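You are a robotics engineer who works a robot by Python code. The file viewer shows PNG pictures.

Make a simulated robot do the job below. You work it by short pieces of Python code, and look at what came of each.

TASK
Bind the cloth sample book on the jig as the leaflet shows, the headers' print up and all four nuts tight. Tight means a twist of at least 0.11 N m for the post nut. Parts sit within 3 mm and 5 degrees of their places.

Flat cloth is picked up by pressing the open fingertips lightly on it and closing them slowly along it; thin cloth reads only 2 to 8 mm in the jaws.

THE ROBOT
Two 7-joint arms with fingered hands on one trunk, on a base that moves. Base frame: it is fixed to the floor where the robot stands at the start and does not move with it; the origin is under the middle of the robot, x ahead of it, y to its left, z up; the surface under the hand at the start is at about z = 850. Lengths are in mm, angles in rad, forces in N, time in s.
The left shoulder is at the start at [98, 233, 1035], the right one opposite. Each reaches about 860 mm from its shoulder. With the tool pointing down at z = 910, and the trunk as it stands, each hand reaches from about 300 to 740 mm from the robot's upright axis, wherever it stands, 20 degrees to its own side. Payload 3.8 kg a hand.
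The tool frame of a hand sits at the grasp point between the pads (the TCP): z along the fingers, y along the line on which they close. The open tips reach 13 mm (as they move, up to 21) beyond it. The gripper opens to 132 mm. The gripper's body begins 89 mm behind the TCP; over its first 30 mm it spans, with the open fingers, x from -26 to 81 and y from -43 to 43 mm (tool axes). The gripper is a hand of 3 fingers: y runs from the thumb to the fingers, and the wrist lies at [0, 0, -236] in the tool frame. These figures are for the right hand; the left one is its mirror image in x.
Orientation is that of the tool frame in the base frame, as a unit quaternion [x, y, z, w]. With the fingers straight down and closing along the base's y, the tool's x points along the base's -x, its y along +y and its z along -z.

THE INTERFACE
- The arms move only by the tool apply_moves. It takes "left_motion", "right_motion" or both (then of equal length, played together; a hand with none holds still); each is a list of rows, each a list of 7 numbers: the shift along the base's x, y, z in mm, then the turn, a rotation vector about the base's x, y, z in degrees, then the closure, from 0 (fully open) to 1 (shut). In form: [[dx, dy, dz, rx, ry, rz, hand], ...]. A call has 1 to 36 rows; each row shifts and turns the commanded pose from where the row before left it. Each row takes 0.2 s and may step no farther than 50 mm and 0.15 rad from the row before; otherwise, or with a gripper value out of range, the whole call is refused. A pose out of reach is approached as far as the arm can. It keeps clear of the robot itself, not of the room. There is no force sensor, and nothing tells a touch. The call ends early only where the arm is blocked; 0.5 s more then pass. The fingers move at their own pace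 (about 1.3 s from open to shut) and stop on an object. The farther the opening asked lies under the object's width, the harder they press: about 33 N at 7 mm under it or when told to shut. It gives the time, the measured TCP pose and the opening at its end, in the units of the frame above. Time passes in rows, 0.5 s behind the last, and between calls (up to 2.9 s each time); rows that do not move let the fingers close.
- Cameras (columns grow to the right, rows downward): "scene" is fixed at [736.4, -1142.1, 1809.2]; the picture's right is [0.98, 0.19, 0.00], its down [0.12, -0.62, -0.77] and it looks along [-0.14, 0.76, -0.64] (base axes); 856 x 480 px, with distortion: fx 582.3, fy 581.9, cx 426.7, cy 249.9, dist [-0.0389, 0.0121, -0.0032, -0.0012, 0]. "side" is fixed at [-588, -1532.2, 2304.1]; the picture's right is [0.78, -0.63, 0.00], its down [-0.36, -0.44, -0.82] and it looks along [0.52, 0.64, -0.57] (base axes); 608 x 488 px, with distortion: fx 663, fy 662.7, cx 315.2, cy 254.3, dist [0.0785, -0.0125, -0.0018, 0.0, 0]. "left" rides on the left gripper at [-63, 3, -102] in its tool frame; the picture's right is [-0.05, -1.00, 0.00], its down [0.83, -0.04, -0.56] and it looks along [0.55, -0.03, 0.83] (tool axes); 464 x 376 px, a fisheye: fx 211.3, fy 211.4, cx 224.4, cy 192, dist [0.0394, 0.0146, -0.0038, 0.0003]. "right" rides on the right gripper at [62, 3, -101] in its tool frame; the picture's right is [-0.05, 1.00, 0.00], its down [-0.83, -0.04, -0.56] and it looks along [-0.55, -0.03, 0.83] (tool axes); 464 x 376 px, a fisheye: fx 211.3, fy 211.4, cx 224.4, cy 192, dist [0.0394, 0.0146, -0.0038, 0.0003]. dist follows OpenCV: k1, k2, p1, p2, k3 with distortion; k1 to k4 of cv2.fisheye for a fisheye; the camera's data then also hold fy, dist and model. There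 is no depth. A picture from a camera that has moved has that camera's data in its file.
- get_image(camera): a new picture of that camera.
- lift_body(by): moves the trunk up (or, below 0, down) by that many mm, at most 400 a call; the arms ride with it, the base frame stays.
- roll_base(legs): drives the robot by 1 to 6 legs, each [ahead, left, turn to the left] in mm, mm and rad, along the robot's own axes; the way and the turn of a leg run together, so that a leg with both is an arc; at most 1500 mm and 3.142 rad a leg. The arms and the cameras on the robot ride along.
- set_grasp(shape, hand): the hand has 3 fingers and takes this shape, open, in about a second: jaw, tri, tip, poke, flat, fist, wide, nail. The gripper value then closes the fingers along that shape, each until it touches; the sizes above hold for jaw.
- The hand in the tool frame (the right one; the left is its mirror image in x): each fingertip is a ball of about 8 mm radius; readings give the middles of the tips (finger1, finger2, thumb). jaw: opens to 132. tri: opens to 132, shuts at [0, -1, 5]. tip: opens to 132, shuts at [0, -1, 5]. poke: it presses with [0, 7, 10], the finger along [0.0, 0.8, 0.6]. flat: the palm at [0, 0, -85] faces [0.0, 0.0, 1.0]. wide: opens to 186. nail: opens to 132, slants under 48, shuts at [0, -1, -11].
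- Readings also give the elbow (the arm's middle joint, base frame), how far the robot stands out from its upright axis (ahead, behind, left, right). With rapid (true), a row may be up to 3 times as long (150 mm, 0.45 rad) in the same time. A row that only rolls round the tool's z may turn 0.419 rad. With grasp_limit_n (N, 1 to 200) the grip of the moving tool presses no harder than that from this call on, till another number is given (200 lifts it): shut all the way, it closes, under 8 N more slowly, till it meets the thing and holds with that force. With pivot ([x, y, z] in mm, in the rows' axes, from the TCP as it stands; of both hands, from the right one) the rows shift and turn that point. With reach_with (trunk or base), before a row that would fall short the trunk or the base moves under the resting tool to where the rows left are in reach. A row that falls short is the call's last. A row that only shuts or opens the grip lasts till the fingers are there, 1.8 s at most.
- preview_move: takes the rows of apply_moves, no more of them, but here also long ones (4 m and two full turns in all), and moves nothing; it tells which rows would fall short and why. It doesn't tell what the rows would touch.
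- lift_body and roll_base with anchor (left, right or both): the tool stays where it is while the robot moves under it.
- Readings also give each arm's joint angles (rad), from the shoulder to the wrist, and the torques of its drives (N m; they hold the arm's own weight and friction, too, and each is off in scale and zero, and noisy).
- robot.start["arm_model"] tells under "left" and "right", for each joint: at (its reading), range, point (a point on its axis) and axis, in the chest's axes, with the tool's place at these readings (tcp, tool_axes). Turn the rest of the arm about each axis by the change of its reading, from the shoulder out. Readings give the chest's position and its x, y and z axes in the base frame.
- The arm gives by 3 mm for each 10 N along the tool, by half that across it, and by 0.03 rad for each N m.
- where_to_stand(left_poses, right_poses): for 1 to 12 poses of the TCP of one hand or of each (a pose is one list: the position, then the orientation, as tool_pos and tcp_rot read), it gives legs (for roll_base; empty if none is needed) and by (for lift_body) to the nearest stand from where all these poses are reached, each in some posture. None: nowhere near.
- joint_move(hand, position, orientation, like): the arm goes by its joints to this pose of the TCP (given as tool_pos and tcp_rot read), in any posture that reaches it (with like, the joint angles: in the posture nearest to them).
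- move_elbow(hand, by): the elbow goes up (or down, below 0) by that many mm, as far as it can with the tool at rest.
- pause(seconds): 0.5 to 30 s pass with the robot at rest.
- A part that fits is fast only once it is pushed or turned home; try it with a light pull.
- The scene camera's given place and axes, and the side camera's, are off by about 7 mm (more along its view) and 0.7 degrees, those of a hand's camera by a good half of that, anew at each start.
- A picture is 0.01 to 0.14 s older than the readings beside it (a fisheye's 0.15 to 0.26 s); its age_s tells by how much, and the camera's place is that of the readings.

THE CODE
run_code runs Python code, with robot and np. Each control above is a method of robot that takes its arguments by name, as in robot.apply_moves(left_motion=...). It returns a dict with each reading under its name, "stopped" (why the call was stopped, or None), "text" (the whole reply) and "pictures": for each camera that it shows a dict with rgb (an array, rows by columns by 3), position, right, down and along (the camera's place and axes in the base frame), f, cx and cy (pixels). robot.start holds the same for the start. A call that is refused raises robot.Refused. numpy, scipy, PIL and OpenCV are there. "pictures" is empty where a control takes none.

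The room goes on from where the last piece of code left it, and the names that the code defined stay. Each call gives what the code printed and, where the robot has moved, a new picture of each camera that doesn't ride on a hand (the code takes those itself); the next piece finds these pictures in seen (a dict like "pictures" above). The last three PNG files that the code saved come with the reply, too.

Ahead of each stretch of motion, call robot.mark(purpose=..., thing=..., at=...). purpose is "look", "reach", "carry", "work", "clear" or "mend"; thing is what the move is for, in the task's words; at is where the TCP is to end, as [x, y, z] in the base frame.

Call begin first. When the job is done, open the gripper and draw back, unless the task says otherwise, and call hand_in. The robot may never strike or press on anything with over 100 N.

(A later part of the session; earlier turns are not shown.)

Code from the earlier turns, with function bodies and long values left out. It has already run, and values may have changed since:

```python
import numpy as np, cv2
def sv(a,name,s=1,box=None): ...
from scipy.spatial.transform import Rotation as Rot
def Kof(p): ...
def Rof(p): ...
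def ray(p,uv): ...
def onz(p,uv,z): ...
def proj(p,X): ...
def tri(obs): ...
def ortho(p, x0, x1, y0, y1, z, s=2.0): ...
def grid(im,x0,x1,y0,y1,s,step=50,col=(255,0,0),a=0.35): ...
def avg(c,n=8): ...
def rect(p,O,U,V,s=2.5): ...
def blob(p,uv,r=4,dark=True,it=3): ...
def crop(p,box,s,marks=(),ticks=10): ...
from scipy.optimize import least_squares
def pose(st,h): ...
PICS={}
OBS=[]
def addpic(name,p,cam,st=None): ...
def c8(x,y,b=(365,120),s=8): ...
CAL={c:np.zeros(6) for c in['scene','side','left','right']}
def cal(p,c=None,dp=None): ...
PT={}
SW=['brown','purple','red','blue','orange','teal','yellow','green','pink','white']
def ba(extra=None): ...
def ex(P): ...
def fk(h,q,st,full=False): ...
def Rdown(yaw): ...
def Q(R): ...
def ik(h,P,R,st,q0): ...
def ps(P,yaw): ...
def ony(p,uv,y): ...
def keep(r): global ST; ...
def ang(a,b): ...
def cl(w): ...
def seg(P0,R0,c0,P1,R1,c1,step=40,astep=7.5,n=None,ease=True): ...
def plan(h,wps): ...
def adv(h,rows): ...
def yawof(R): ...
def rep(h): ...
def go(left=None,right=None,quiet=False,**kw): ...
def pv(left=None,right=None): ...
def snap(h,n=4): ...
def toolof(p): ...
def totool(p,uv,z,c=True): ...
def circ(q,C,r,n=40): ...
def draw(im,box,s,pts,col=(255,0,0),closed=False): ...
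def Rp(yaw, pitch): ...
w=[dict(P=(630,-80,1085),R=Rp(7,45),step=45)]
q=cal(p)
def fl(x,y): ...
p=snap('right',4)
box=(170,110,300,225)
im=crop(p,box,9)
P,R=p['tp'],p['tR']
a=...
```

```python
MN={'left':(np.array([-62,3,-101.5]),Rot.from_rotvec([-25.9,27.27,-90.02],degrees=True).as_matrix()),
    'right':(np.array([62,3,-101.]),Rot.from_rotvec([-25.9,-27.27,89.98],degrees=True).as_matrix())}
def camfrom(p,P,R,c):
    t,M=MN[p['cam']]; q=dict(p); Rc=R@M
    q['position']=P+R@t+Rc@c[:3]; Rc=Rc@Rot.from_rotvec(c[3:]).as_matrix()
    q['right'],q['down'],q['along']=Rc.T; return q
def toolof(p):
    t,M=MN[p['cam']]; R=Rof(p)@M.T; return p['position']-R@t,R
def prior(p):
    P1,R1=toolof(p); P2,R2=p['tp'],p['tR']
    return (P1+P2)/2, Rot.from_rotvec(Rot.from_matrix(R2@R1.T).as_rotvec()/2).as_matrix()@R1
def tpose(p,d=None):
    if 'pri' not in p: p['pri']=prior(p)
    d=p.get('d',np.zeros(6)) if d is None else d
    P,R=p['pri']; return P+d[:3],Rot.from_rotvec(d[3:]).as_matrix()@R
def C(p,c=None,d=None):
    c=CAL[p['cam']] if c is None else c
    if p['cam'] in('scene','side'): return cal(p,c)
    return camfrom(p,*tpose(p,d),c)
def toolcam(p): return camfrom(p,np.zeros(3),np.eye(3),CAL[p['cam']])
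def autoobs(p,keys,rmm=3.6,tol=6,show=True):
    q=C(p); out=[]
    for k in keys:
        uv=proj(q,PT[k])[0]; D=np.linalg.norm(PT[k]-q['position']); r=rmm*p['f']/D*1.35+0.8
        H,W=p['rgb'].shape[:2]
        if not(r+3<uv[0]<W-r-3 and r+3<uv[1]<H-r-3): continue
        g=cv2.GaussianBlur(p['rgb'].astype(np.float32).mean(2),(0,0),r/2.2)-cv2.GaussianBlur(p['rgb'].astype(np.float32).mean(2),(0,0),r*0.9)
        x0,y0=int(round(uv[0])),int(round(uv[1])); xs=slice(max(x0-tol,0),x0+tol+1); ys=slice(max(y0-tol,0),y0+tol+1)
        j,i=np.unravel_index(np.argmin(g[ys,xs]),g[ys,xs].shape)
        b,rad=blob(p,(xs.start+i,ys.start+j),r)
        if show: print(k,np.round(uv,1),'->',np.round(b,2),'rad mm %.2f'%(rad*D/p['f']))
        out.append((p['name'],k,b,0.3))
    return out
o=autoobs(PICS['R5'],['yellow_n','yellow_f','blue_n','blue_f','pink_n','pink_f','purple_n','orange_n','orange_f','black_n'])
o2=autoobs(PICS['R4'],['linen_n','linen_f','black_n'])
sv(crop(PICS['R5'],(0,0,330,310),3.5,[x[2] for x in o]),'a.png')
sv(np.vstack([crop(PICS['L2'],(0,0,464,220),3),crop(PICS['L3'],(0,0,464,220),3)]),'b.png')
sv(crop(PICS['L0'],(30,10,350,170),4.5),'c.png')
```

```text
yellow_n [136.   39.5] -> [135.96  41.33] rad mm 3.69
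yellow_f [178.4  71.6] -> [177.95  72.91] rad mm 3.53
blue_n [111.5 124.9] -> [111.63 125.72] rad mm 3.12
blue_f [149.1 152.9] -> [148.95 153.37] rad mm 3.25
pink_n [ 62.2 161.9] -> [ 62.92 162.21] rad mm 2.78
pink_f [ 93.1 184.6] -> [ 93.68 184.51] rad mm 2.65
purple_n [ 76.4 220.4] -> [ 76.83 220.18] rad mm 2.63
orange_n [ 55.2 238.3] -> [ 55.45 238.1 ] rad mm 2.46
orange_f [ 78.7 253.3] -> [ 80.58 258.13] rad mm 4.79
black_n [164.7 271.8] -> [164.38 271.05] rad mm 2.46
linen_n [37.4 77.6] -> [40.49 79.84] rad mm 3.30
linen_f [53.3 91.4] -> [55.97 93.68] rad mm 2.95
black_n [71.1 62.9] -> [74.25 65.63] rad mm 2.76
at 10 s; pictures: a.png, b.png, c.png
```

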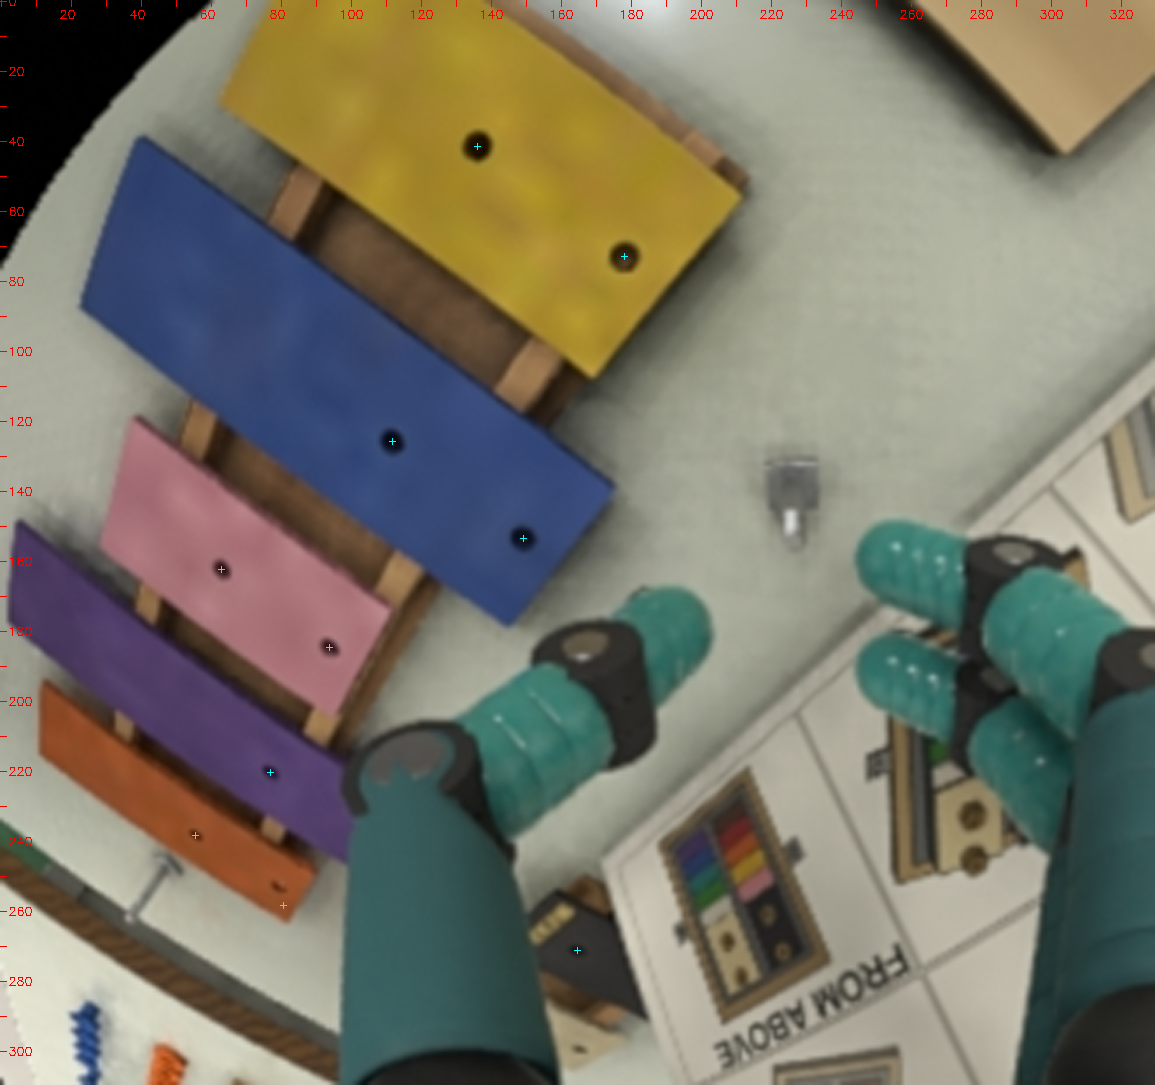

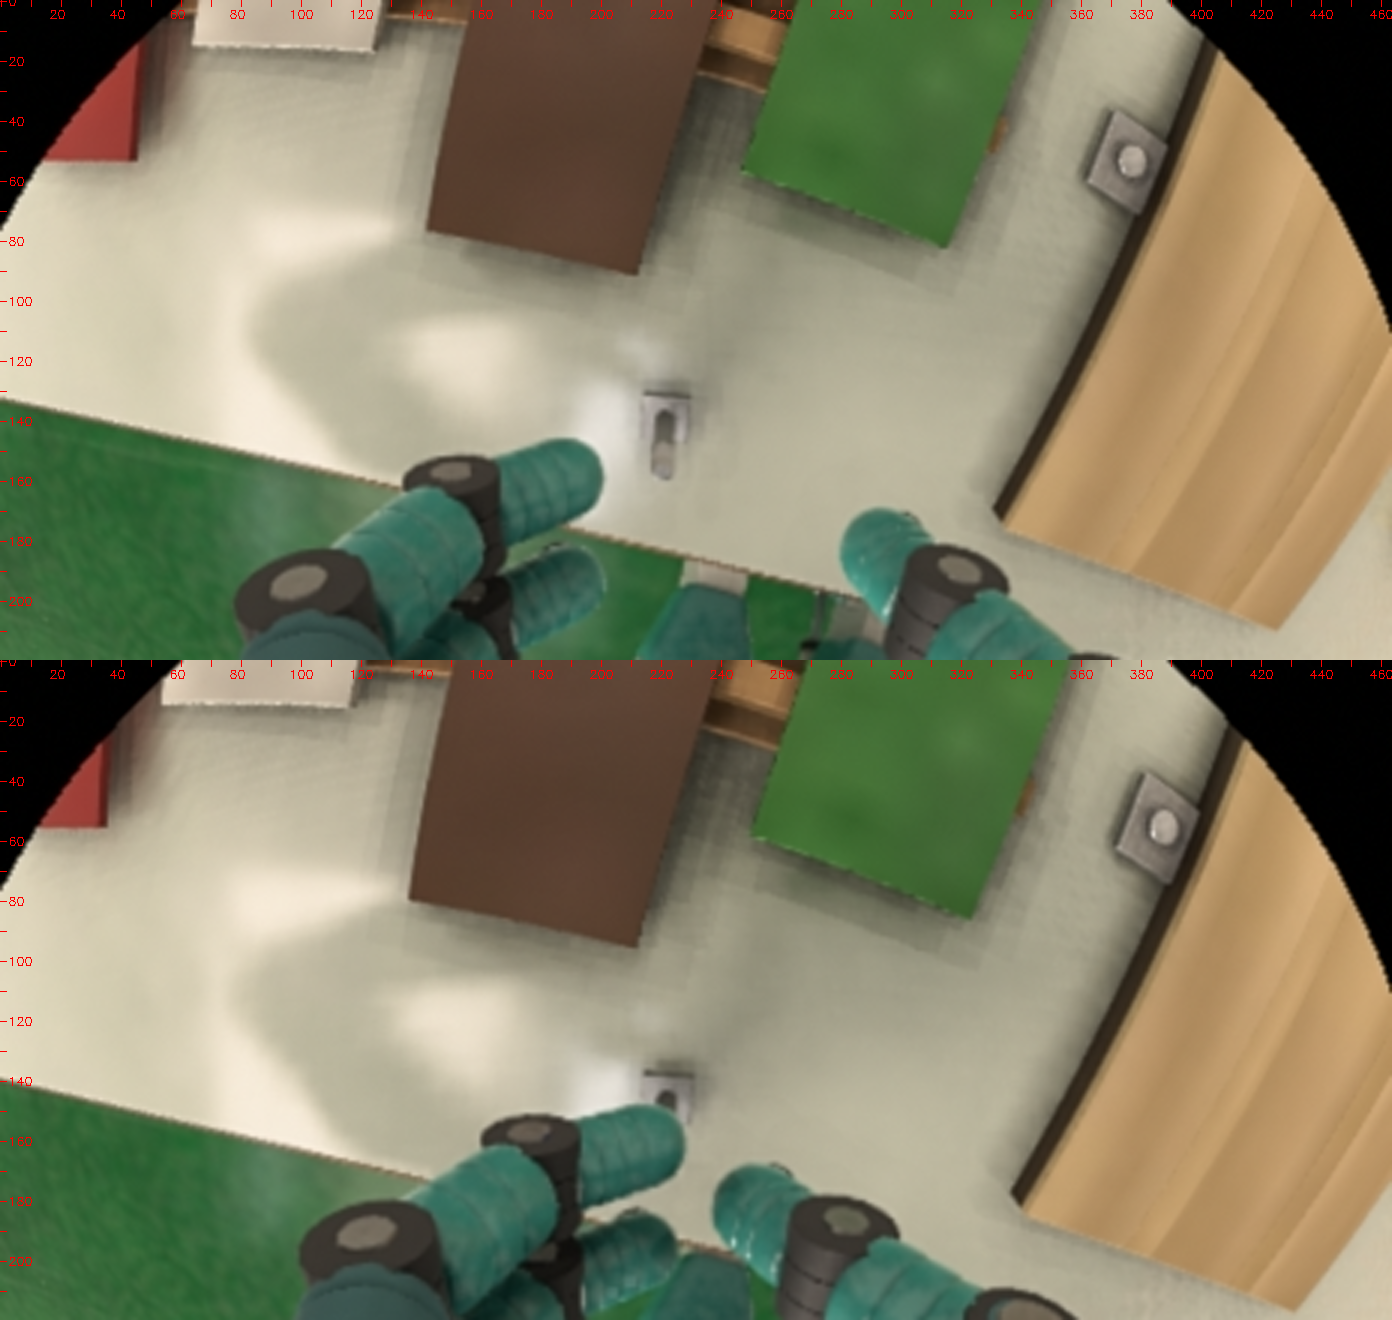

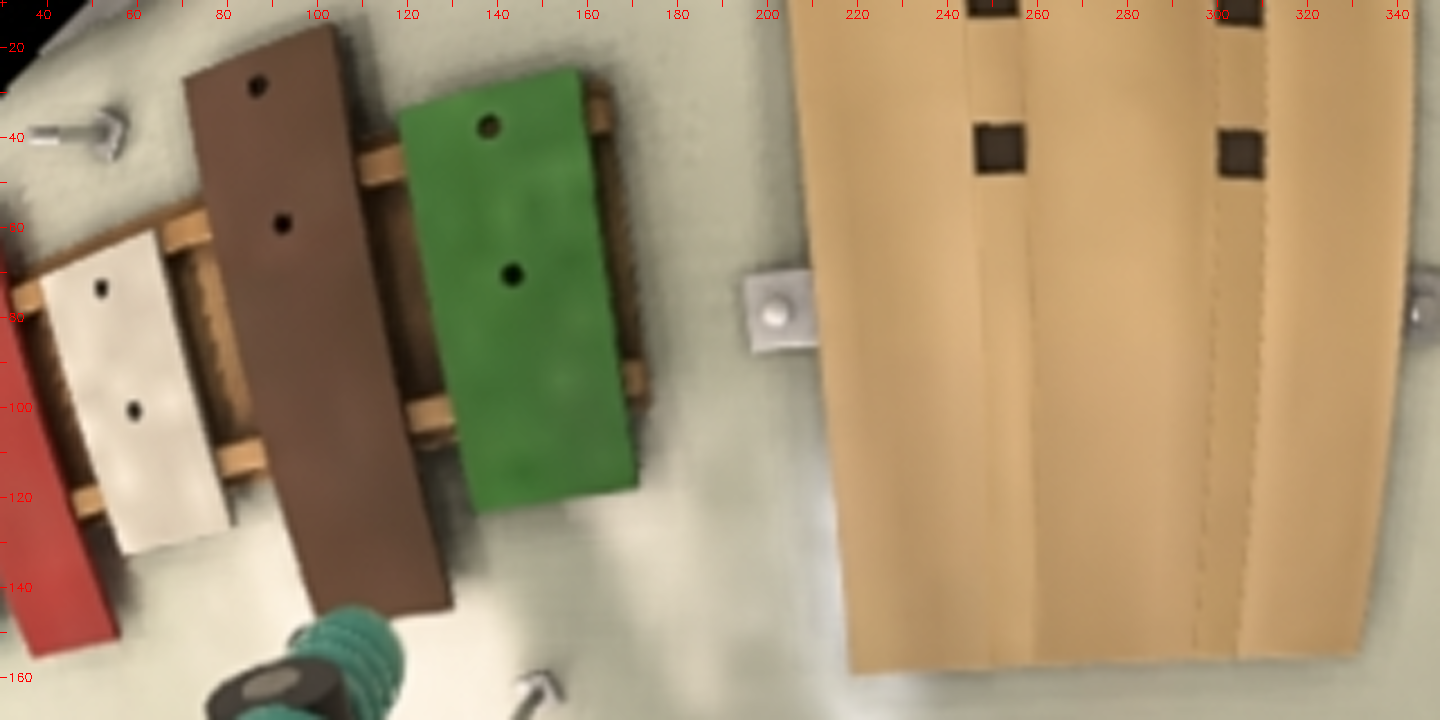

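```python
OBS+=[x for x in o if x[1]!='orange_f']+o2
def add(pn,k,uv,s=0.5,z=865):
    OBS.append((pn,k,np.array(uv,float),s))
    if k not in PT: PT[k]=onz(C(PICS[pn]),uv,z)[0]
for k,v in dict(brown_NL=(427,231),brown_NR=(637,275),green_NL=(741,170),green_NR=(946,249),white_NL=(193,46),jig_NL=(1004,527),jig_NR=(1277,630),screwL=(1132,160)).items(): add('L2',k,c8(*v,(0,0),3))
for k,v in dict(brown_NL=(409,239),brown_NR=(637,288),green_NL=(751,176),green_NR=(971,259),white_NL=(161,45),jig_NL=(1023,551),jig_NR=(1295,651),screwL=(1164,166)).items(): add('L3',k,c8(*v,(0,0),3))
for k,v in dict(brown_NR=(452,609),green_NL=(475,514),green_NR=(637,488),white_NL=(125,555),jig_NL=(850,674),jig_NR=(1360,652),screwL=(775,313)).items(): add('L0',k,c8(*v,(30,10),4.5))
for pn,uv in dict(L2=(221.3,139.3),L0=(148.9,163.5),R0=(389.5,126.4),S0=(378,183.2)).items(): add(pn,'A_base',uv,0.5,853)
for pn,uv in dict(L2=(220.3,156.5),L0=(141.8,174.6),R0=(399.7,132.2),S0=(377.6,172.6)).items(): add(pn,'A_tip',uv,0.7,892)
for pn,uv in dict(L0=(52.8,39.6),R0=(403.8,198.3),S0=(456.7,165.2)).items(): add(pn,'B_base',uv,0.5,853)
for pn,uv in dict(R5=(226,138.7),R0=(235,235.5),S0=(463,279)).items(): add(pn,'C_base',uv,0.5,853)
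for pn,uv in dict(R5=(47.3,245.3),S0=(398.2,398.2)).items(): add(pn,'D_base',uv,0.7,853)
add('R5','jig_FR',c8(1064,153,(0,0),3.5)); add('R0','jig_FR',c8(625,480,(120,110),4)); add('S0','jig_FR',c8(755,1031))
add('R0','jig_NR',c8(604,126,(120,110),4)); add('R0','jig_NL',c8(920,90,(120,110),4))
for k,uv in dict(nut3=(110,629),nut4=(121,696),nut2=(977,613),nut1=(1151,701)).items(): add('R4',k,fl(*uv),0.7,856)
for k,uv in dict(nut1=(496,429),nut2=(593,412),nut3=(556.3,160.8)).items(): add('S0',k,uv,0.7,856)
TIP=[('left',(-12,11.6,5),(0,-.75,.65),(215,160.5)),('left',(12,11.6,5),(0,-.75,.65),(213,195.5)),('left',(0,-14.3,4.2),(0,.6,.8),(250,181.3)),
     ('left',(-12,74,5),(0,-.15,1),(106.5,157)),('left',(12,74,5),(0,-.15,1),(115,189.5)),('left',(0,-75,4),(0,.1,1),(346.5,185.5)),
     ('right',(12,20.5,5),(0,-.7,.7),(257,160.7)),('right',(-12,20.5,5),(0,-.7,.7),(256,191.5)),('right',(0,-21.8,4),(0,.55,.83),(190.5,180)),
     ('right',(12,74,5),(0,-.15,1),(335.9,157.6)),('right',(-12,74,5),(0,-.15,1),(329.6,187.9)),('right',(0,-75,4),(0,.1,1),(114.8,185.8))]
EXT=[1.5]
from scipy.sparse import lil_matrix
def ba(extra=None,fixcal=False,verbose=True):
    names=sorted({o[1] for o in OBS}); cams=list(CAL); by={}
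    for o in OBS: by.setdefault(o[0],[]).append(o)
    hp=[pn for pn in by if PICS[pn]['cam'] in MN]
    x0=np.r_[np.concatenate([CAL[c] for c in cams]),EXT[0],np.concatenate([PT[k] for k in names]),np.concatenate([PICS[pn].get('d',np.zeros(6)) for pn in hp])]
    n0=25+3*len(names); ix={k:25+3*i for i,k in enumerate(names)}; ip={pn:n0+6*i for i,pn in enumerate(hp)}; ic={c:6*i for i,c in enumerate(cams)}
    UV={pn:np.array([o[2] for o in os]) for pn,os in by.items()}; SG={pn:np.array([o[3] for o in os])[:,None] for pn,os in by.items()}
    IX={pn:np.array([[ix[o[1]]+j for j in range(3)] for o in os]) for pn,os in by.items()}
    def fp(pn,x):
        p=PICS[pn]; c=x[ic[p['cam']]:ic[p['cam']]+6]
        q=C(p,c,x[ip[pn]:ip[pn]+6] if pn in ip else None)
        return ((proj(q,x[IX[pn]])-UV[pn])/SG[pn]).ravel()
    def fg(x):
        r=[]
        for c in cams:
            s=(5,0.008) if c in('scene','side') else (2.5,0.005)
            r+=[x[ic[c]:ic[c]+3]/s[0],x[ic[c]+3:ic[c]+6]/s[1]]
        r.append([(x[24]-1.5)/1.0])
        for h,p0 in(('left',PICS['L0']),('right',PICS['R0'])):
            q=camfrom(p0,np.zeros(3),np.eye(3),x[ic[h]:ic[h]+6]); T=[t for t in TIP if t[0]==h]
            r.append(((proj(q,[np.array(t[1])+x[24]*np.array(t[2]) for t in T])-np.array([t[3] for t in T]))/1.2).ravel())
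        return np.concatenate(r)
    def fe(x): return np.array(extra({k:x[ix[k]:ix[k]+3] for k in names})) if extra else np.zeros(0)
    sp=np.tile([0.6]*3+[0.0015]*3,len(hp))
    def JR(fn,x,idx):
        r=fn(x); J=np.zeros((len(r),len(x)))
        for i in idx:
            y=x.copy(); y[i]+=1e-5; J[:,i]=(fn(y)-r)/1e-5
        return r,J
    x=x0.copy()
    for it in range(6):
        H=np.zeros((len(x),len(x))); g=np.zeros(len(x)); cost=0
        for pn in by:
            p=PICS[pn]; idx=list(range(ic[p['cam']],ic[p['cam']]+6))+(list(range(ip[pn],ip[pn]+6)) if pn in ip else [])
            r,J=JR(lambda y:fp(pn,y),x,idx)
            for j in range(3):
                y=x.copy(); y[np.unique(IX[pn][:,j])]+=1e-4; dd=(fp(pn,y)-r)/1e-4
                J[np.arange(len(r)),np.repeat(IX[pn][:,j],2)]=dd
            w=1/np.sqrt(1+(r/2)**2); H+=J.T@(J*w[:,None]); g+=J.T@(w*r); cost+=(w*r*r).sum()
        for fn,idx in((fg,range(25)),(fe,range(25,n0))):
            r,J=JR(fn,x,idx); H+=J.T@J; g+=J.T@r; cost+=r@r
        k=np.arange(n0,len(x)); H[k,k]+=1/sp**2; g[k]+=x[k]/sp**2; cost+=((x[k]/sp)**2).sum()
        k=np.arange(25,n0); H[k,k]+=1e-4
        dx=-np.linalg.solve(H,g); x+=dx
        if np.abs(dx).max()<0.01: break
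    cov=np.sqrt(np.diag(np.linalg.inv(H)))
    for c in cams: CAL[c]=x[ic[c]:ic[c]+6].copy()
    EXT[0]=x[24]
    for k in names: PT[k]=x[ix[k]:ix[k]+3].copy()
    for pn in hp: PICS[pn]['d']=x[ip[pn]:ip[pn]+6].copy()
    if verbose:
        print('cost %.1f'%cost,'ext %.2f'%EXT[0])
        for c in ['scene','left','right']: print(c,CAL[c][:3],np.degrees(CAL[c][3:]),'+-',cov[ic[c]:ic[c]+3],np.degrees(cov[ic[c]+3:ic[c]+6]))
        for pn in list(by)[-verbose if verbose is not True else 0:]:
            r=(fp(pn,x).reshape(-1,2)*SG[pn]); j=np.argmax(np.abs(r).max(1)); p=PICS[pn]
            s='%s n%d rms %.2f worst %s %s'%(pn,len(r),r.std(),by[pn][j][1],r[j])
            if pn in ip: s+=' true-read %s true-cam %s rot %s'%(tpose(p)[0]-p['tp'],tpose(p)[0]-toolof(p)[0],np.degrees(p['d'][3:]))
            print(s)
        if verbose is True: print('tips',fg(x)[25:].reshape(-1,2).T*1.2)
def same(P,keys,s):
    zs=np.array([P[k][2] for k in keys if k in P]); return list((zs-zs.mean())/s) if len(zs) else []
def ex(P):
    r=same(P,[s+e for s in SW for e in('_n','_f','_NL','_NR')],0.2)+same(P,['black_n','black_f','linen_n','linen_f'],0.2)
    r+=same(P,[k for k in P if k[:3] in('pk_','jig')],0.1)+same(P,[k for k in P if k.startswith('bd')],0.1)+[(P['bd_a'][2]-872)/10]
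    r+=same(P,[k for k in P if k.endswith('_base')],0.1)+same(P,[k for k in P if k.startswith('nut')],0.3)
    ds=np.array([np.linalg.norm(P[s+'_n']-P[s+'_f']) for s in SW+['black','linen']]+[np.linalg.norm(P['pk_LN']-P['pk_LF']),np.linalg.norm(P['pk_RN']-P['pk_RF']),np.linalg.norm(P['bd_a']-P['bd_c']),np.linalg.norm(P['bd_b']-P['bd_d'])])
    r+=list((ds-45)/np.r_[[0.1]*14,1,1])
    r+=[(np.linalg.norm(P['pk_LN']-P['pk_RN'])-70)/0.2,(np.linalg.norm(P['pk_LF']-P['pk_RF'])-70)/0.2]
    r+=list((P['A_base']-P['A_tip'])[:2]/0.1)
    return r
ba(ex)
for k in ['A_base','A_tip','B_base','C_base','D_base','pk_LN','pk_LF','pk_RN','pk_RF','brown_n','black_n','bd_a','nut1','nut2','nut3','nut4']: print(k,PT[k])
```

```text
cost 116.3 ext 1.83
scene [-0.19 -0.56 -0.18] [-0.25  0.08 -0.56] +- [3.38 2.32 3.14] [0.09 0.13 0.16]
left [-3.12 -1.46  3.27] [-0.24 -0.2  -0.21] +- [0.4  0.48 0.74] [0.16 0.1  0.1 ]
right [  0.15   0.94 -10.36] [-0.03 -0.03 -0.1 ] +- [0.41 0.47 0.64] [0.12 0.09 0.08]
S0 n41 rms 0.19 worst jig_FR [-0.18 -0.9 ]
L0 n27 rms 0.14 worst green_NR [0.29 0.37] true-read [ 0.26 -0.35 -0.98] true-cam [-0.64  0.75 -0.31] rot [0.02 0.03 0.04]
R0 n24 rms 0.29 worst jig_NL [ 1.5  -0.05] true-read [0.48 0.41 0.68] true-cam [ 0.2  -0.43  0.67] rot [ 0.05 -0.08  0.03]
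R5 n12 rms 0.22 worst D_base [-0.39  0.92] true-read [ 0.81  0.36 -0.1 ] true-cam [0.06 0.37 0.42] rot [-0.01 -0.    0.08]
R4 n7 rms 0.24 worst nut2 [ 0.26 -0.54] true-read [-0.31 -0.05 -0.77] true-cam [-1.3  -1.12  0.11] rot [-0.01  0.09 -0.11]
L2 n10 rms 0.20 worst green_NL [0.22 0.49] true-read [ 0.03 -0.31  0.74] true-cam [ 0.52 -1.18 -0.46] rot [-0.   -0.01  0.01]
L3 n8 rms 0.22 worst jig_NL [0.26 0.47] true-read [-0.46  0.36  0.42] true-cam [ 0.34  1.2  -0.43] rot [ 0.    0.01 -0.03]
tips [[-2.06 -1.03  3.2   0.29 -0.05 -0.4  -1.84 -1.76  1.59  0.4  -0.37  2.37]
 [-0.93  0.29 -0.21 -0.35  0.89  1.08 -1.06  0.89  0.02  0.43  0.91 -1.89]]
A_base [324.1  264.86 852.59]
A_tip [324.11 264.86 889.75]
B_base [537.74 413.21 852.58]
C_base [ 632.72 -103.01  852.58]
D_base [ 556.49 -470.19  852.57]
pk_LN [508.48 117.2  862.84]
pk_LF [553.15 122.68 862.84]
pk_RN [517.18  47.75 862.85]
pk_RF [561.84  53.24 862.85]
brown_n [493.77 333.19 865.44]
black_n [ 721.8  -300.42  865.46]
bd_a [593.14 564.39 870.08]
nut1 [ 753.36 -507.76  858.55]
nut2 [ 934.29 -435.25  858.63]
nut3 [841.35 497.35 858.55]
nut4 [746.12 357.35 858.58]
at 10 s; pictures: none, as the robot has not moved
```

```python
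p=PICS['L3']; P,R=tpose(p); q=C(p)
c=onz(C(PICS['L2']),[(214.3,131.6),(229.7,132.9),(228.5,147),(213,145.8)],852.6); print([ang(c[i],c[(i+1)%4]) for i in range(4)],c.mean(0))
tgt=np.r_[PT['A_base'][:2],884.6]-R@np.array([-6,-1,0]); d=tgt-P; print(P,tgt,d)
robot.mark(purpose='reach',thing='post',at=tgt.tolist())
r=go(left=[dict(d=d*[1,1,0.25],n=1),dict(d=d*[0,0,0.75],n=3)])
p=snap('left',4); print(p['name'],tpose(p)[0]); sv(p['rgb'],'a.png',2.5)
def showpost(p,base,box=(185,115,285,215),s=10,top=890.5):
    im=crop(p,box,s); q=C(p); P,R=tpose(p); t=np.linspace(0,2*np.pi,30)
    for z in (base[2],P[2]-5,top):
        draw(im,box,s,proj(q,np.c_[base[0]+2.8*np.cos(t),base[1]+2.8*np.sin(t),np.full(30,z)]),(255,255,0))
    for tp in p['tips']: draw(im,box,s,circ(q,P+R@np.array(tp),8))
    return im
sv(showpost(p,PT['A_base']),'b.png')
```

```text
[(np.float64(-72.10031235652744), np.float64(13.367244470861175)), (np.float64(-160.9215226933603), np.float64(13.309153500038027)), (np.float64(108.20820473246528), np.float64(13.872070800091961)), (np.float64(16.911423240411864), np.float64(13.383023324944435))] [323.91 264.55 852.6 ]
[329.34 260.66 917.62] [318.12 263.74 884.63] [-11.22   3.09 -32.99]
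left t 11.3 pos [318.7 264.1 884.9] err [ 1.92 -0.49 -2.11] rot err [-0.27  0.19  0.04] yaw 20.0 w 9.7 tips [[-12.2, 11.6, 4.7], [12.5, 11.6, 5.3], [-0.1, -14.1, 4.4]] q [1.244, 1.639, -0.223, 2.505, -1.166, 1.759, 0.075] tau [4.87, 9.28, 2.49, -2.49, 0.03, 0.08, 0.01] stop None
L6 [318.44 264.45 885.51]
at 11 s; pictures: scene, side, a.png, b.png
```

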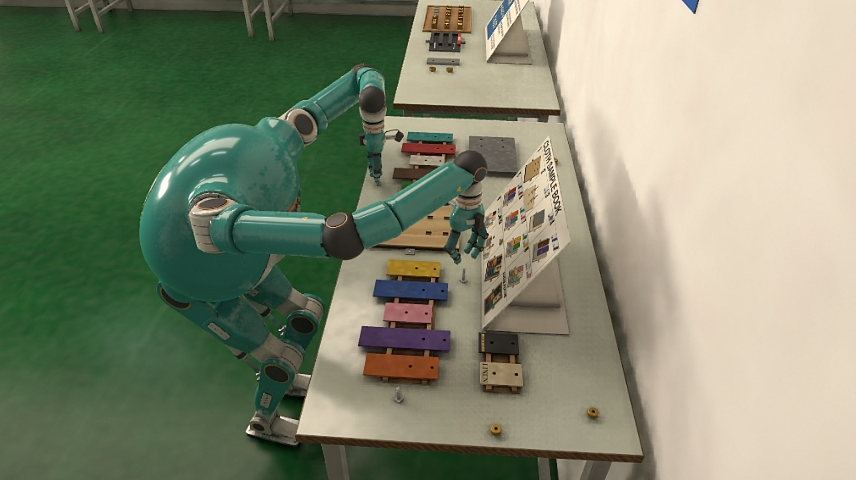

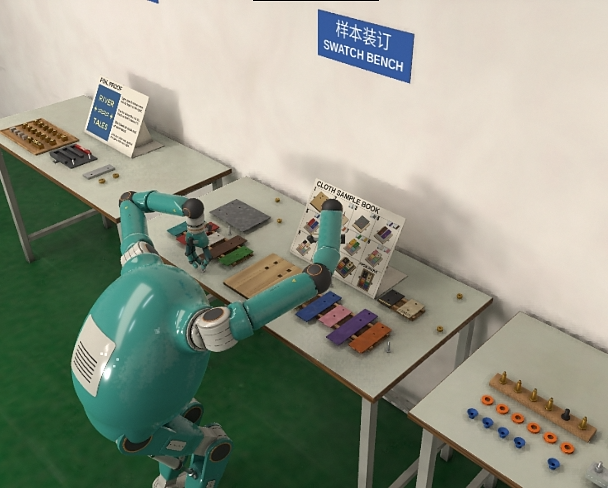

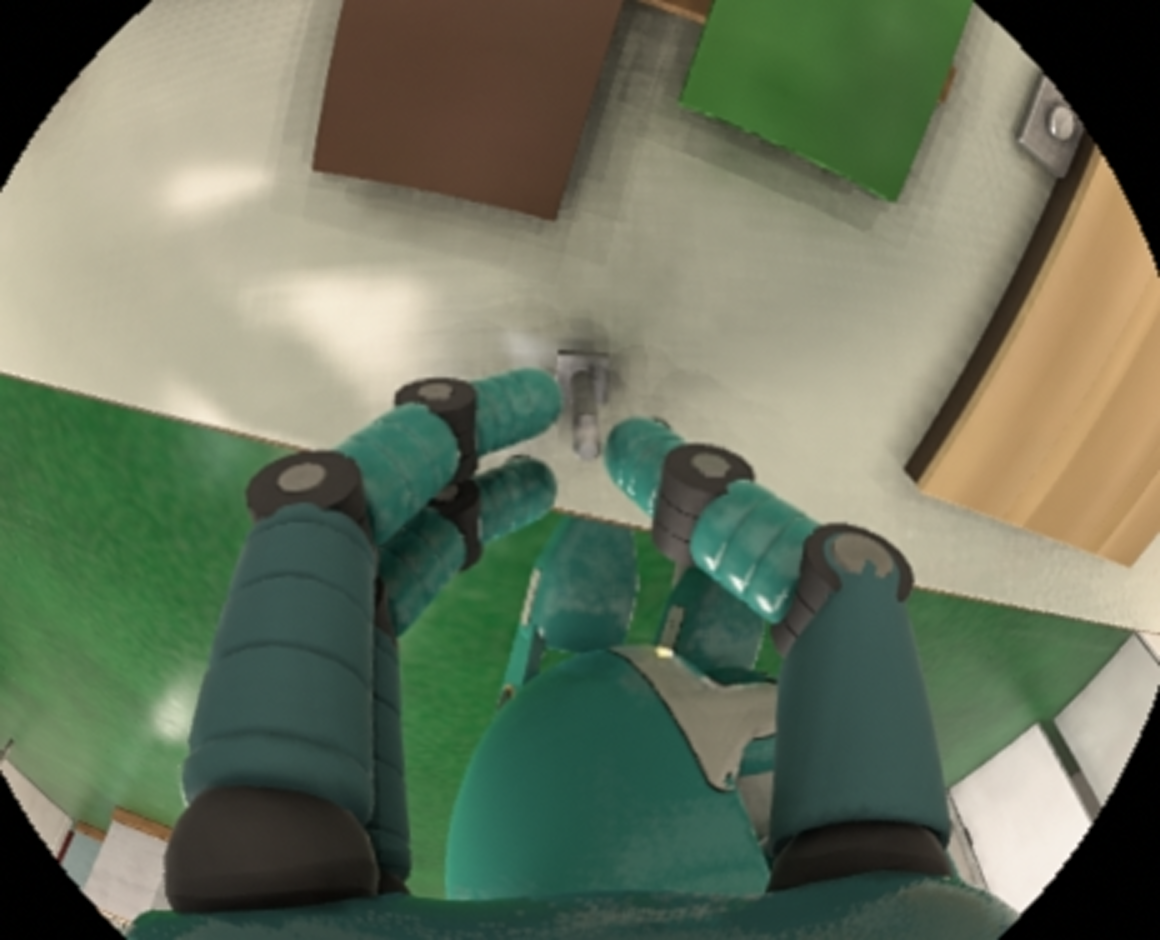

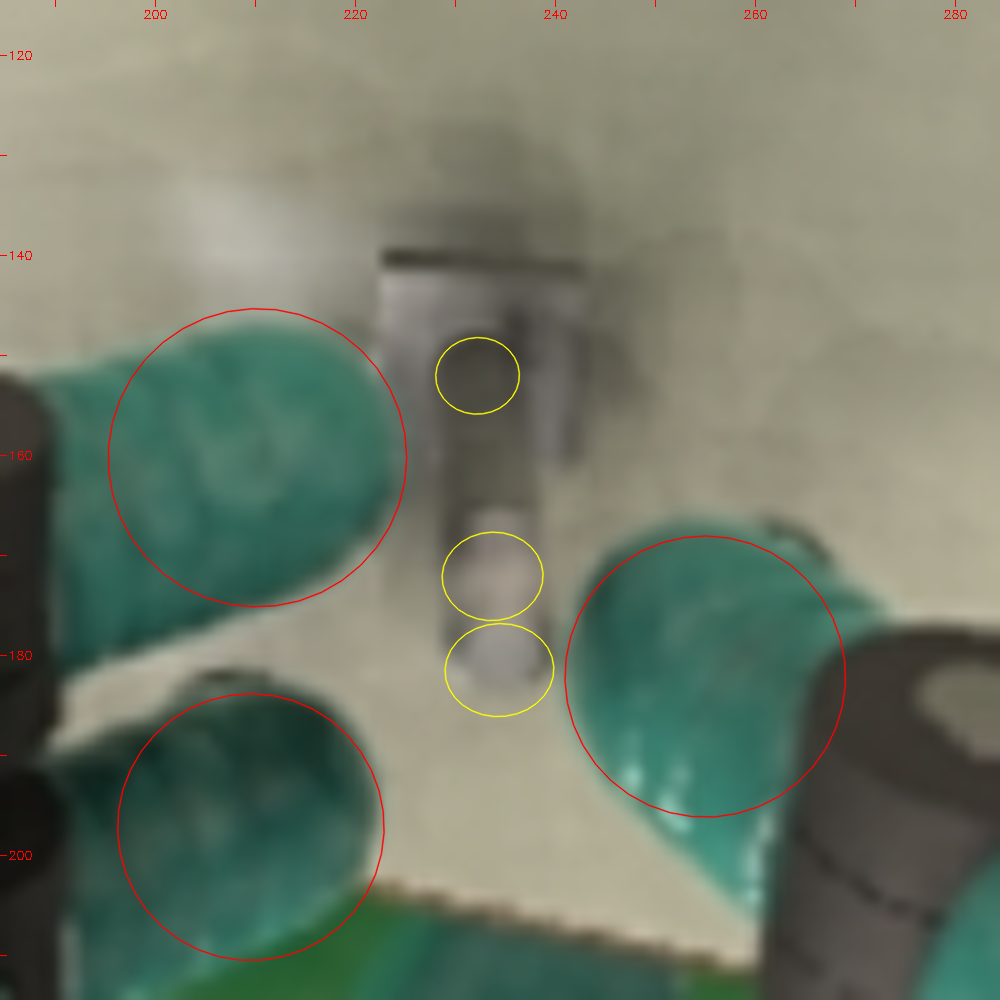

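```python
r=go(left=[dict(c=1.0,n=1)],grasp_limit_n=6)
r=keep(robot.pause(seconds=0.5)); rep('left')
p=snap('left',4); print(p['name'],tpose(p)[0])
sv(showpost(p,PT['A_base']),'b.png')
```

```text
left t 12.2 pos [318.6 264.  885.1] err [ 1.82 -0.59 -1.91] rot err [-0.15  0.21  0.04] yaw 20.0 w 0.1 tips [[-12.4, 8.6, 4.5], [12.4, 7.0, 5.8], [0.1, -7.7, 4.3]] q [1.248, 1.639, -0.227, 2.505, -1.164, 1.761, 0.075] tau [4.59, 10.29, 2.51, -2.87, -0.16, -0.09, -0.09] stop None
left t 12.7 pos [318.6 264.  884.9] err [ 1.82 -0.59 -2.11] rot err [-0.17  0.32  0.04] yaw 20.0 w 0.1 tips [[-12.4, 8.6, 4.5], [12.1, 4.0, 4.4], [-0.6, -6.1, 2.8]] q [1.248, 1.639, -0.227, 2.506, -1.164, 1.759, 0.075] tau [4.63, 10.61, 2.43, -2.93, -0.03, 0.01, -0.02] stop None
L7 [318.33 264.37 885.48]
at 13 s; pictures: scene, side, b.png
```

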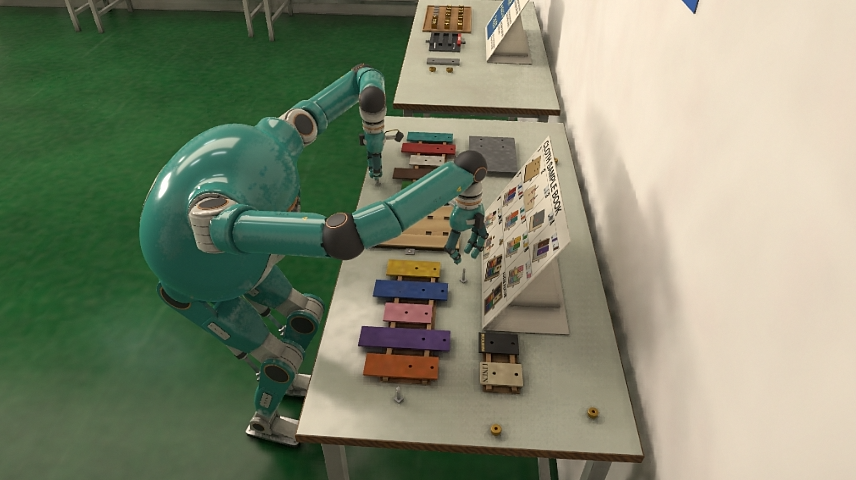

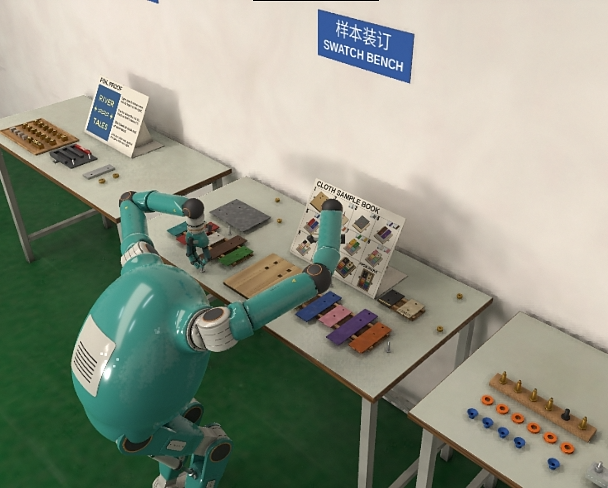

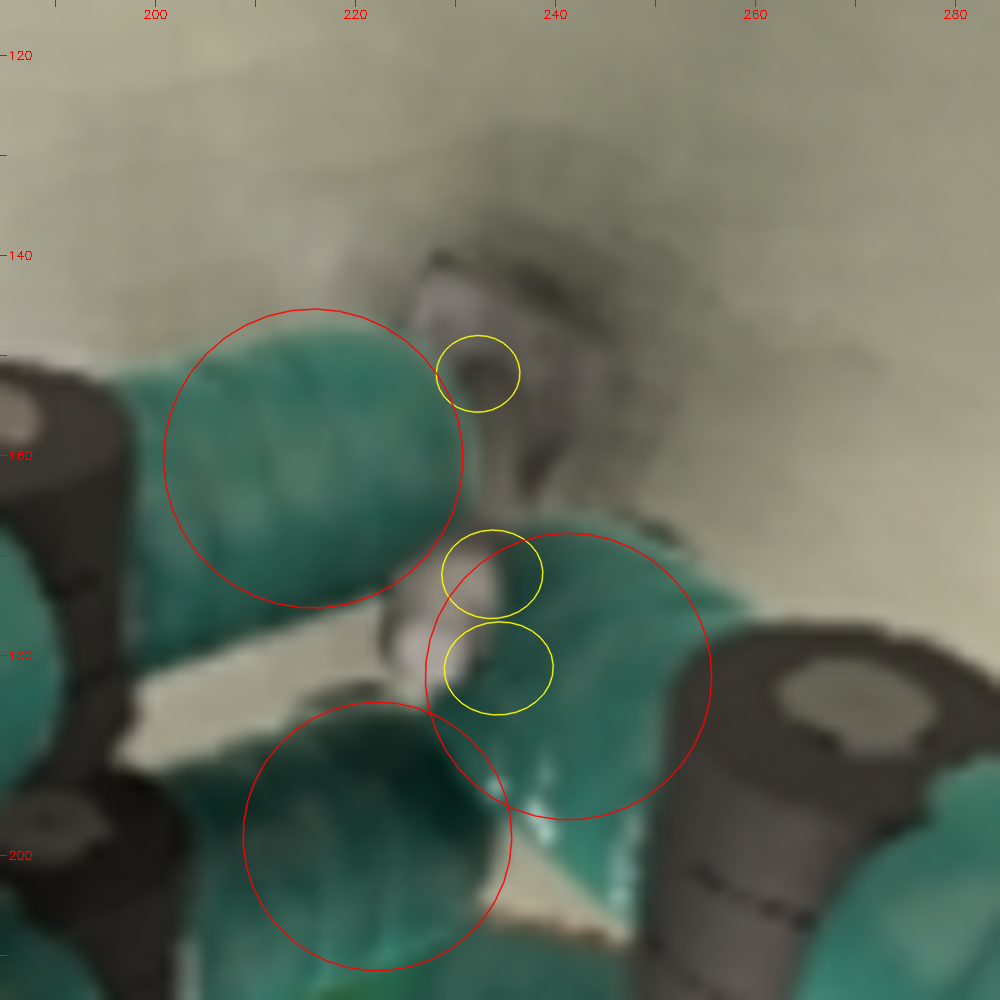

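```python
robot.mark(purpose='carry',thing='post',at=[500,118,898])
r=go(left=[dict(d=(0,0,10),n=2),dict(d=(12,-8,18),n=2)])
p=snap('left',6); print(p['name'],tpose(p)[0])
sv(crop(p,(195,120,275,200),12,ticks=5),'b.png')
S1=avg('scene',6); D1=avg('side',6)
sv(np.hstack([crop(S1,(360,145,400,190),16,ticks=5),crop(D1,(182,235,222,280),16,ticks=5)]),'c.png')
```

```text
left t 14.0 pos [329.1 256.9 914.1] err [ 0.32  0.31 -0.91] rot err [-0.17  0.32  0.04] yaw 20.0 w 0.1 tips [[-12.4, 8.6, 4.5], [12.1, 4.0, 4.4], [0.4, -6.7, 3.5]] q [1.431, 1.567, -0.309, 2.438, -1.112, 1.855, 0.119] tau [5.07, 8.46, 2.6, -2.71, -0.05, -0.04, 0.0] stop None
L8 [329.29 257.06 914.37]
at 14 s; pictures: scene, side, b.png, c.png
```

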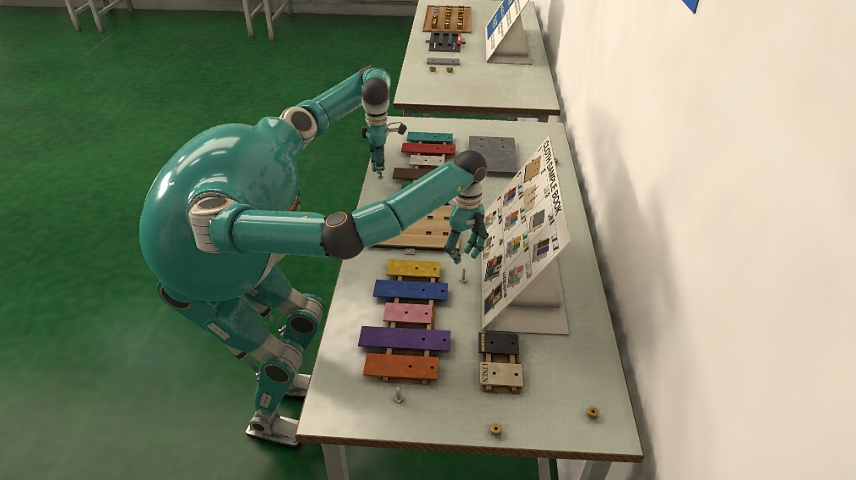

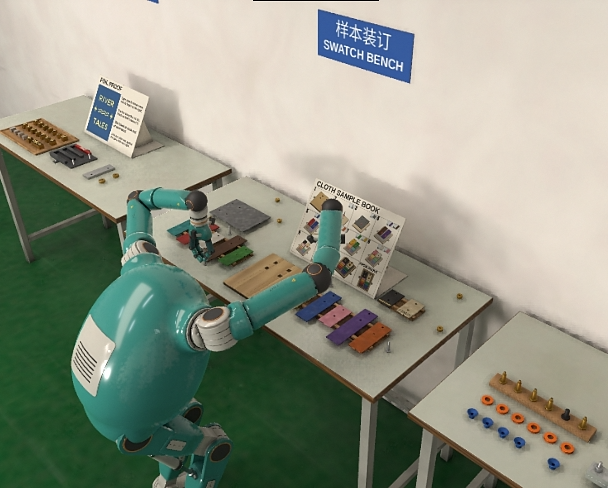

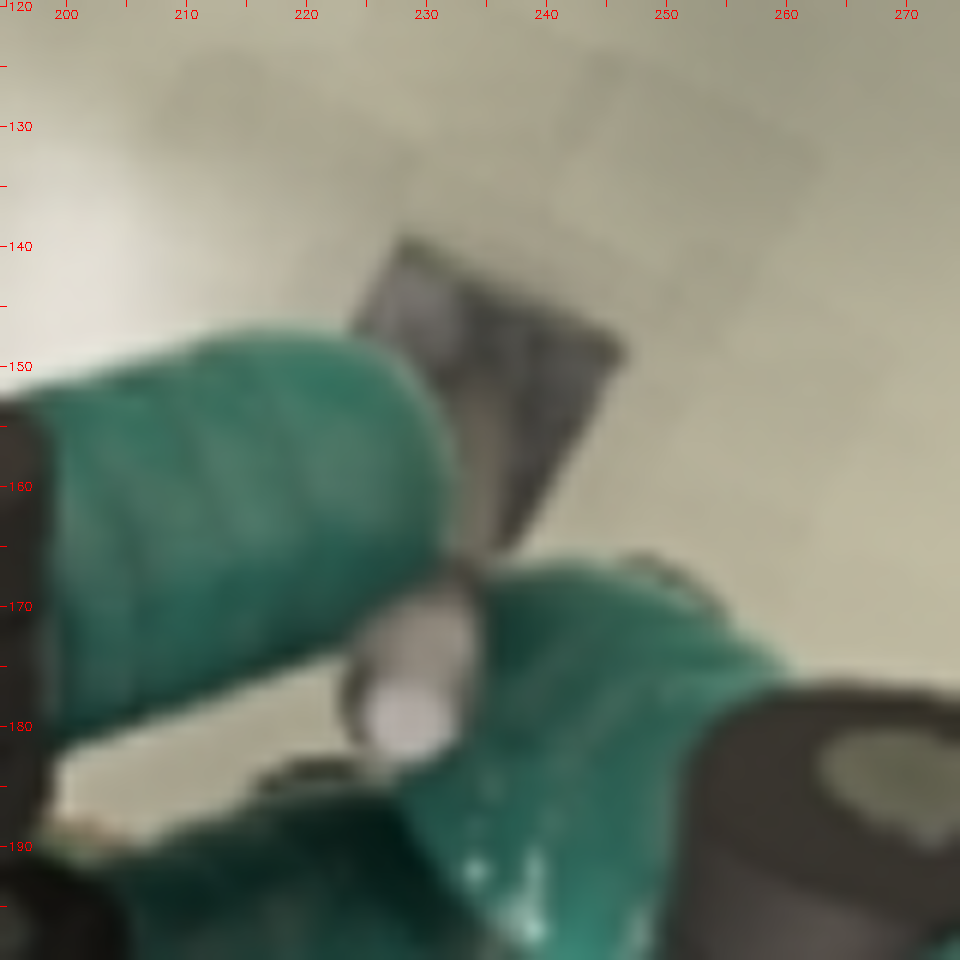

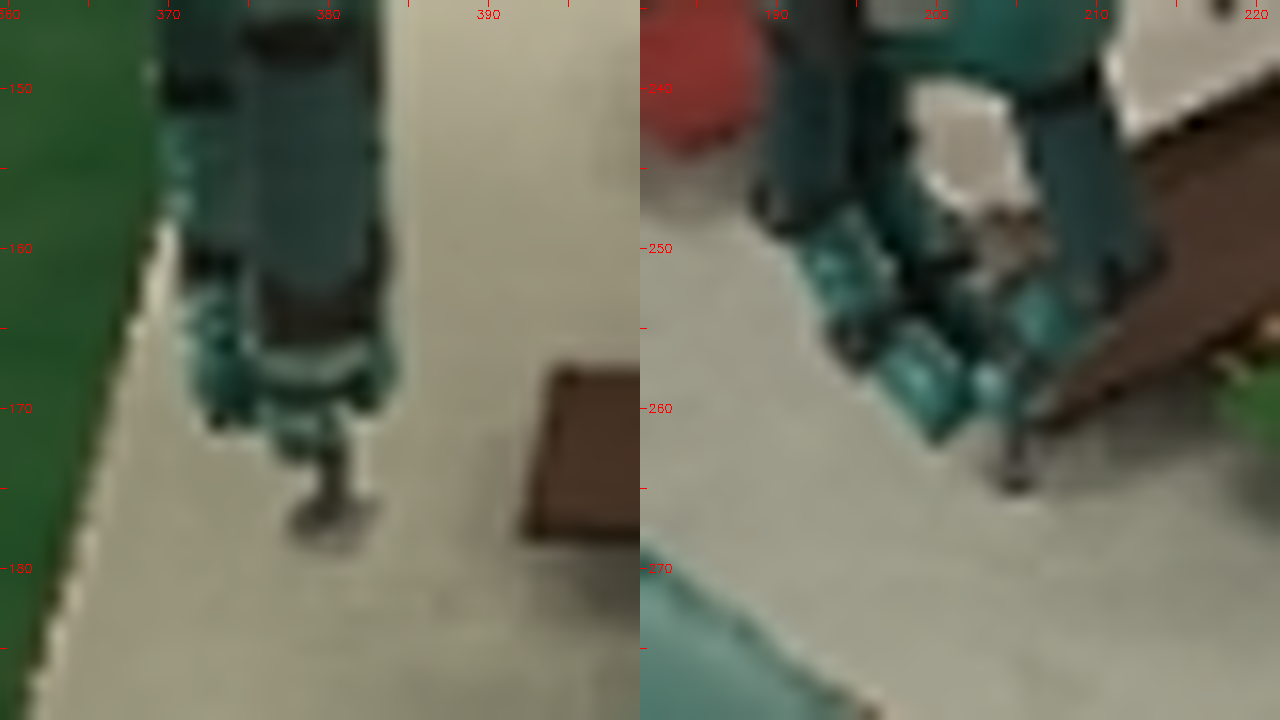

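```python
HS=13.0;HT=3.0
def postpts(X,Rm,L):
    c=np.array([[1,1],[1,-1],[-1,-1],[-1,1]])*HS/2   # FL, FR, BR, BL  (front = toward camera)
    return X+np.c_[c,np.zeros(4)]@Rm.T, X+np.c_[c,np.full(4,HT)]@Rm.T, X+Rm@np.array([0,0,L])
def dline(pt,a,b):
    d=(b-a)/np.linalg.norm(b-a); return d[0]*(pt[1]-a[1])-d[1]*(pt[0]-a[0])
def drawpost(im,box,s,q,X,Rm,L):
    b,t,tip=postpts(X,Rm,L); draw(im,box,s,proj(q,b),(255,0,0),True); draw(im,box,s,proj(q,t),(255,255,0),True)
    a=np.linspace(0,2*np.pi,30)
    for z,rr in((HT,2.75),(L,2)): draw(im,box,s,proj(q,X+np.c_[rr*np.cos(a),rr*np.sin(a),np.full(30,z)]@Rm.T),(0,255,255))
p=PICS['L6']; q=C(p)
def f(x):
    Rm=Rot.from_euler('z',x[2],degrees=True).as_matrix(); b,t,tip=postpts(np.r_[x[:2],849.6],Rm,x[3])
    return np.r_[(proj(q,b[:2])-[(222.6,139.4),(243,140.4)]).ravel(),proj(q,t[2])[0]-(242.5,161.3),proj(q,tip)[0]-(234.3,180)]
s=least_squares(f,[324,264,18,41]); print(s.x,s.fun)
box=(205,125,265,195); im=crop(p,box,12,ticks=5); drawpost(im,box,12,q,np.r_[s.x[:2],849.6],Rot.from_euler('z',s.x[2],degrees=True).as_matrix(),s.x[3]); 
PL=s.x[3]
p=PICS['L8']; q=toolcam(p); B0=np.diag([-1.,1,-1])
def f(x):
    Rm=Rot.from_rotvec([x[3],x[4],0],degrees=True).as_matrix()@B0@Rot.from_euler('z',x[5],degrees=True).as_matrix(); b,t,tip=postpts(x[:3],Rm,PL)
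    b=proj(q,b);t=proj(q,t)
    return np.r_[(b[:2]-[(228.2,139),(246.8,148.6)]).ravel(),dline(np.array([237,165.5]),t[1],t[2]),dline(np.array([223.8,146.7]),t[0],t[3]),proj(q,tip)[0]-(228.7,179.3),(x[2]-35.0)/2]
s=least_squares(f,[-6,-1,35,0,0,-25]); print(s.x,s.fun); x=s.x
Rm=Rot.from_rotvec([x[3],x[4],0],degrees=True).as_matrix()@B0@Rot.from_euler('z',x[5],degrees=True).as_matrix()
HELD=(x[:3].copy(),Rm)
im2=crop(p,box,12,ticks=5); drawpost(im2,box,12,q,x[:3],Rm,PL); sv(np.hstack([im,im2]),'a.png')
```

```text
[324.88 264.98  21.28  40.55] [ 0.56  0.68 -0.37  0.39 -0.91 -1.12  0.54 -0.04]
[ -5.41  -1.88  34.15   4.86   2.75 -23.35] [ 0.39  0.18 -0.9  -0.51 -0.36  1.02 -0.07 -0.03 -0.43]
at 14 s; pictures: a.png
```

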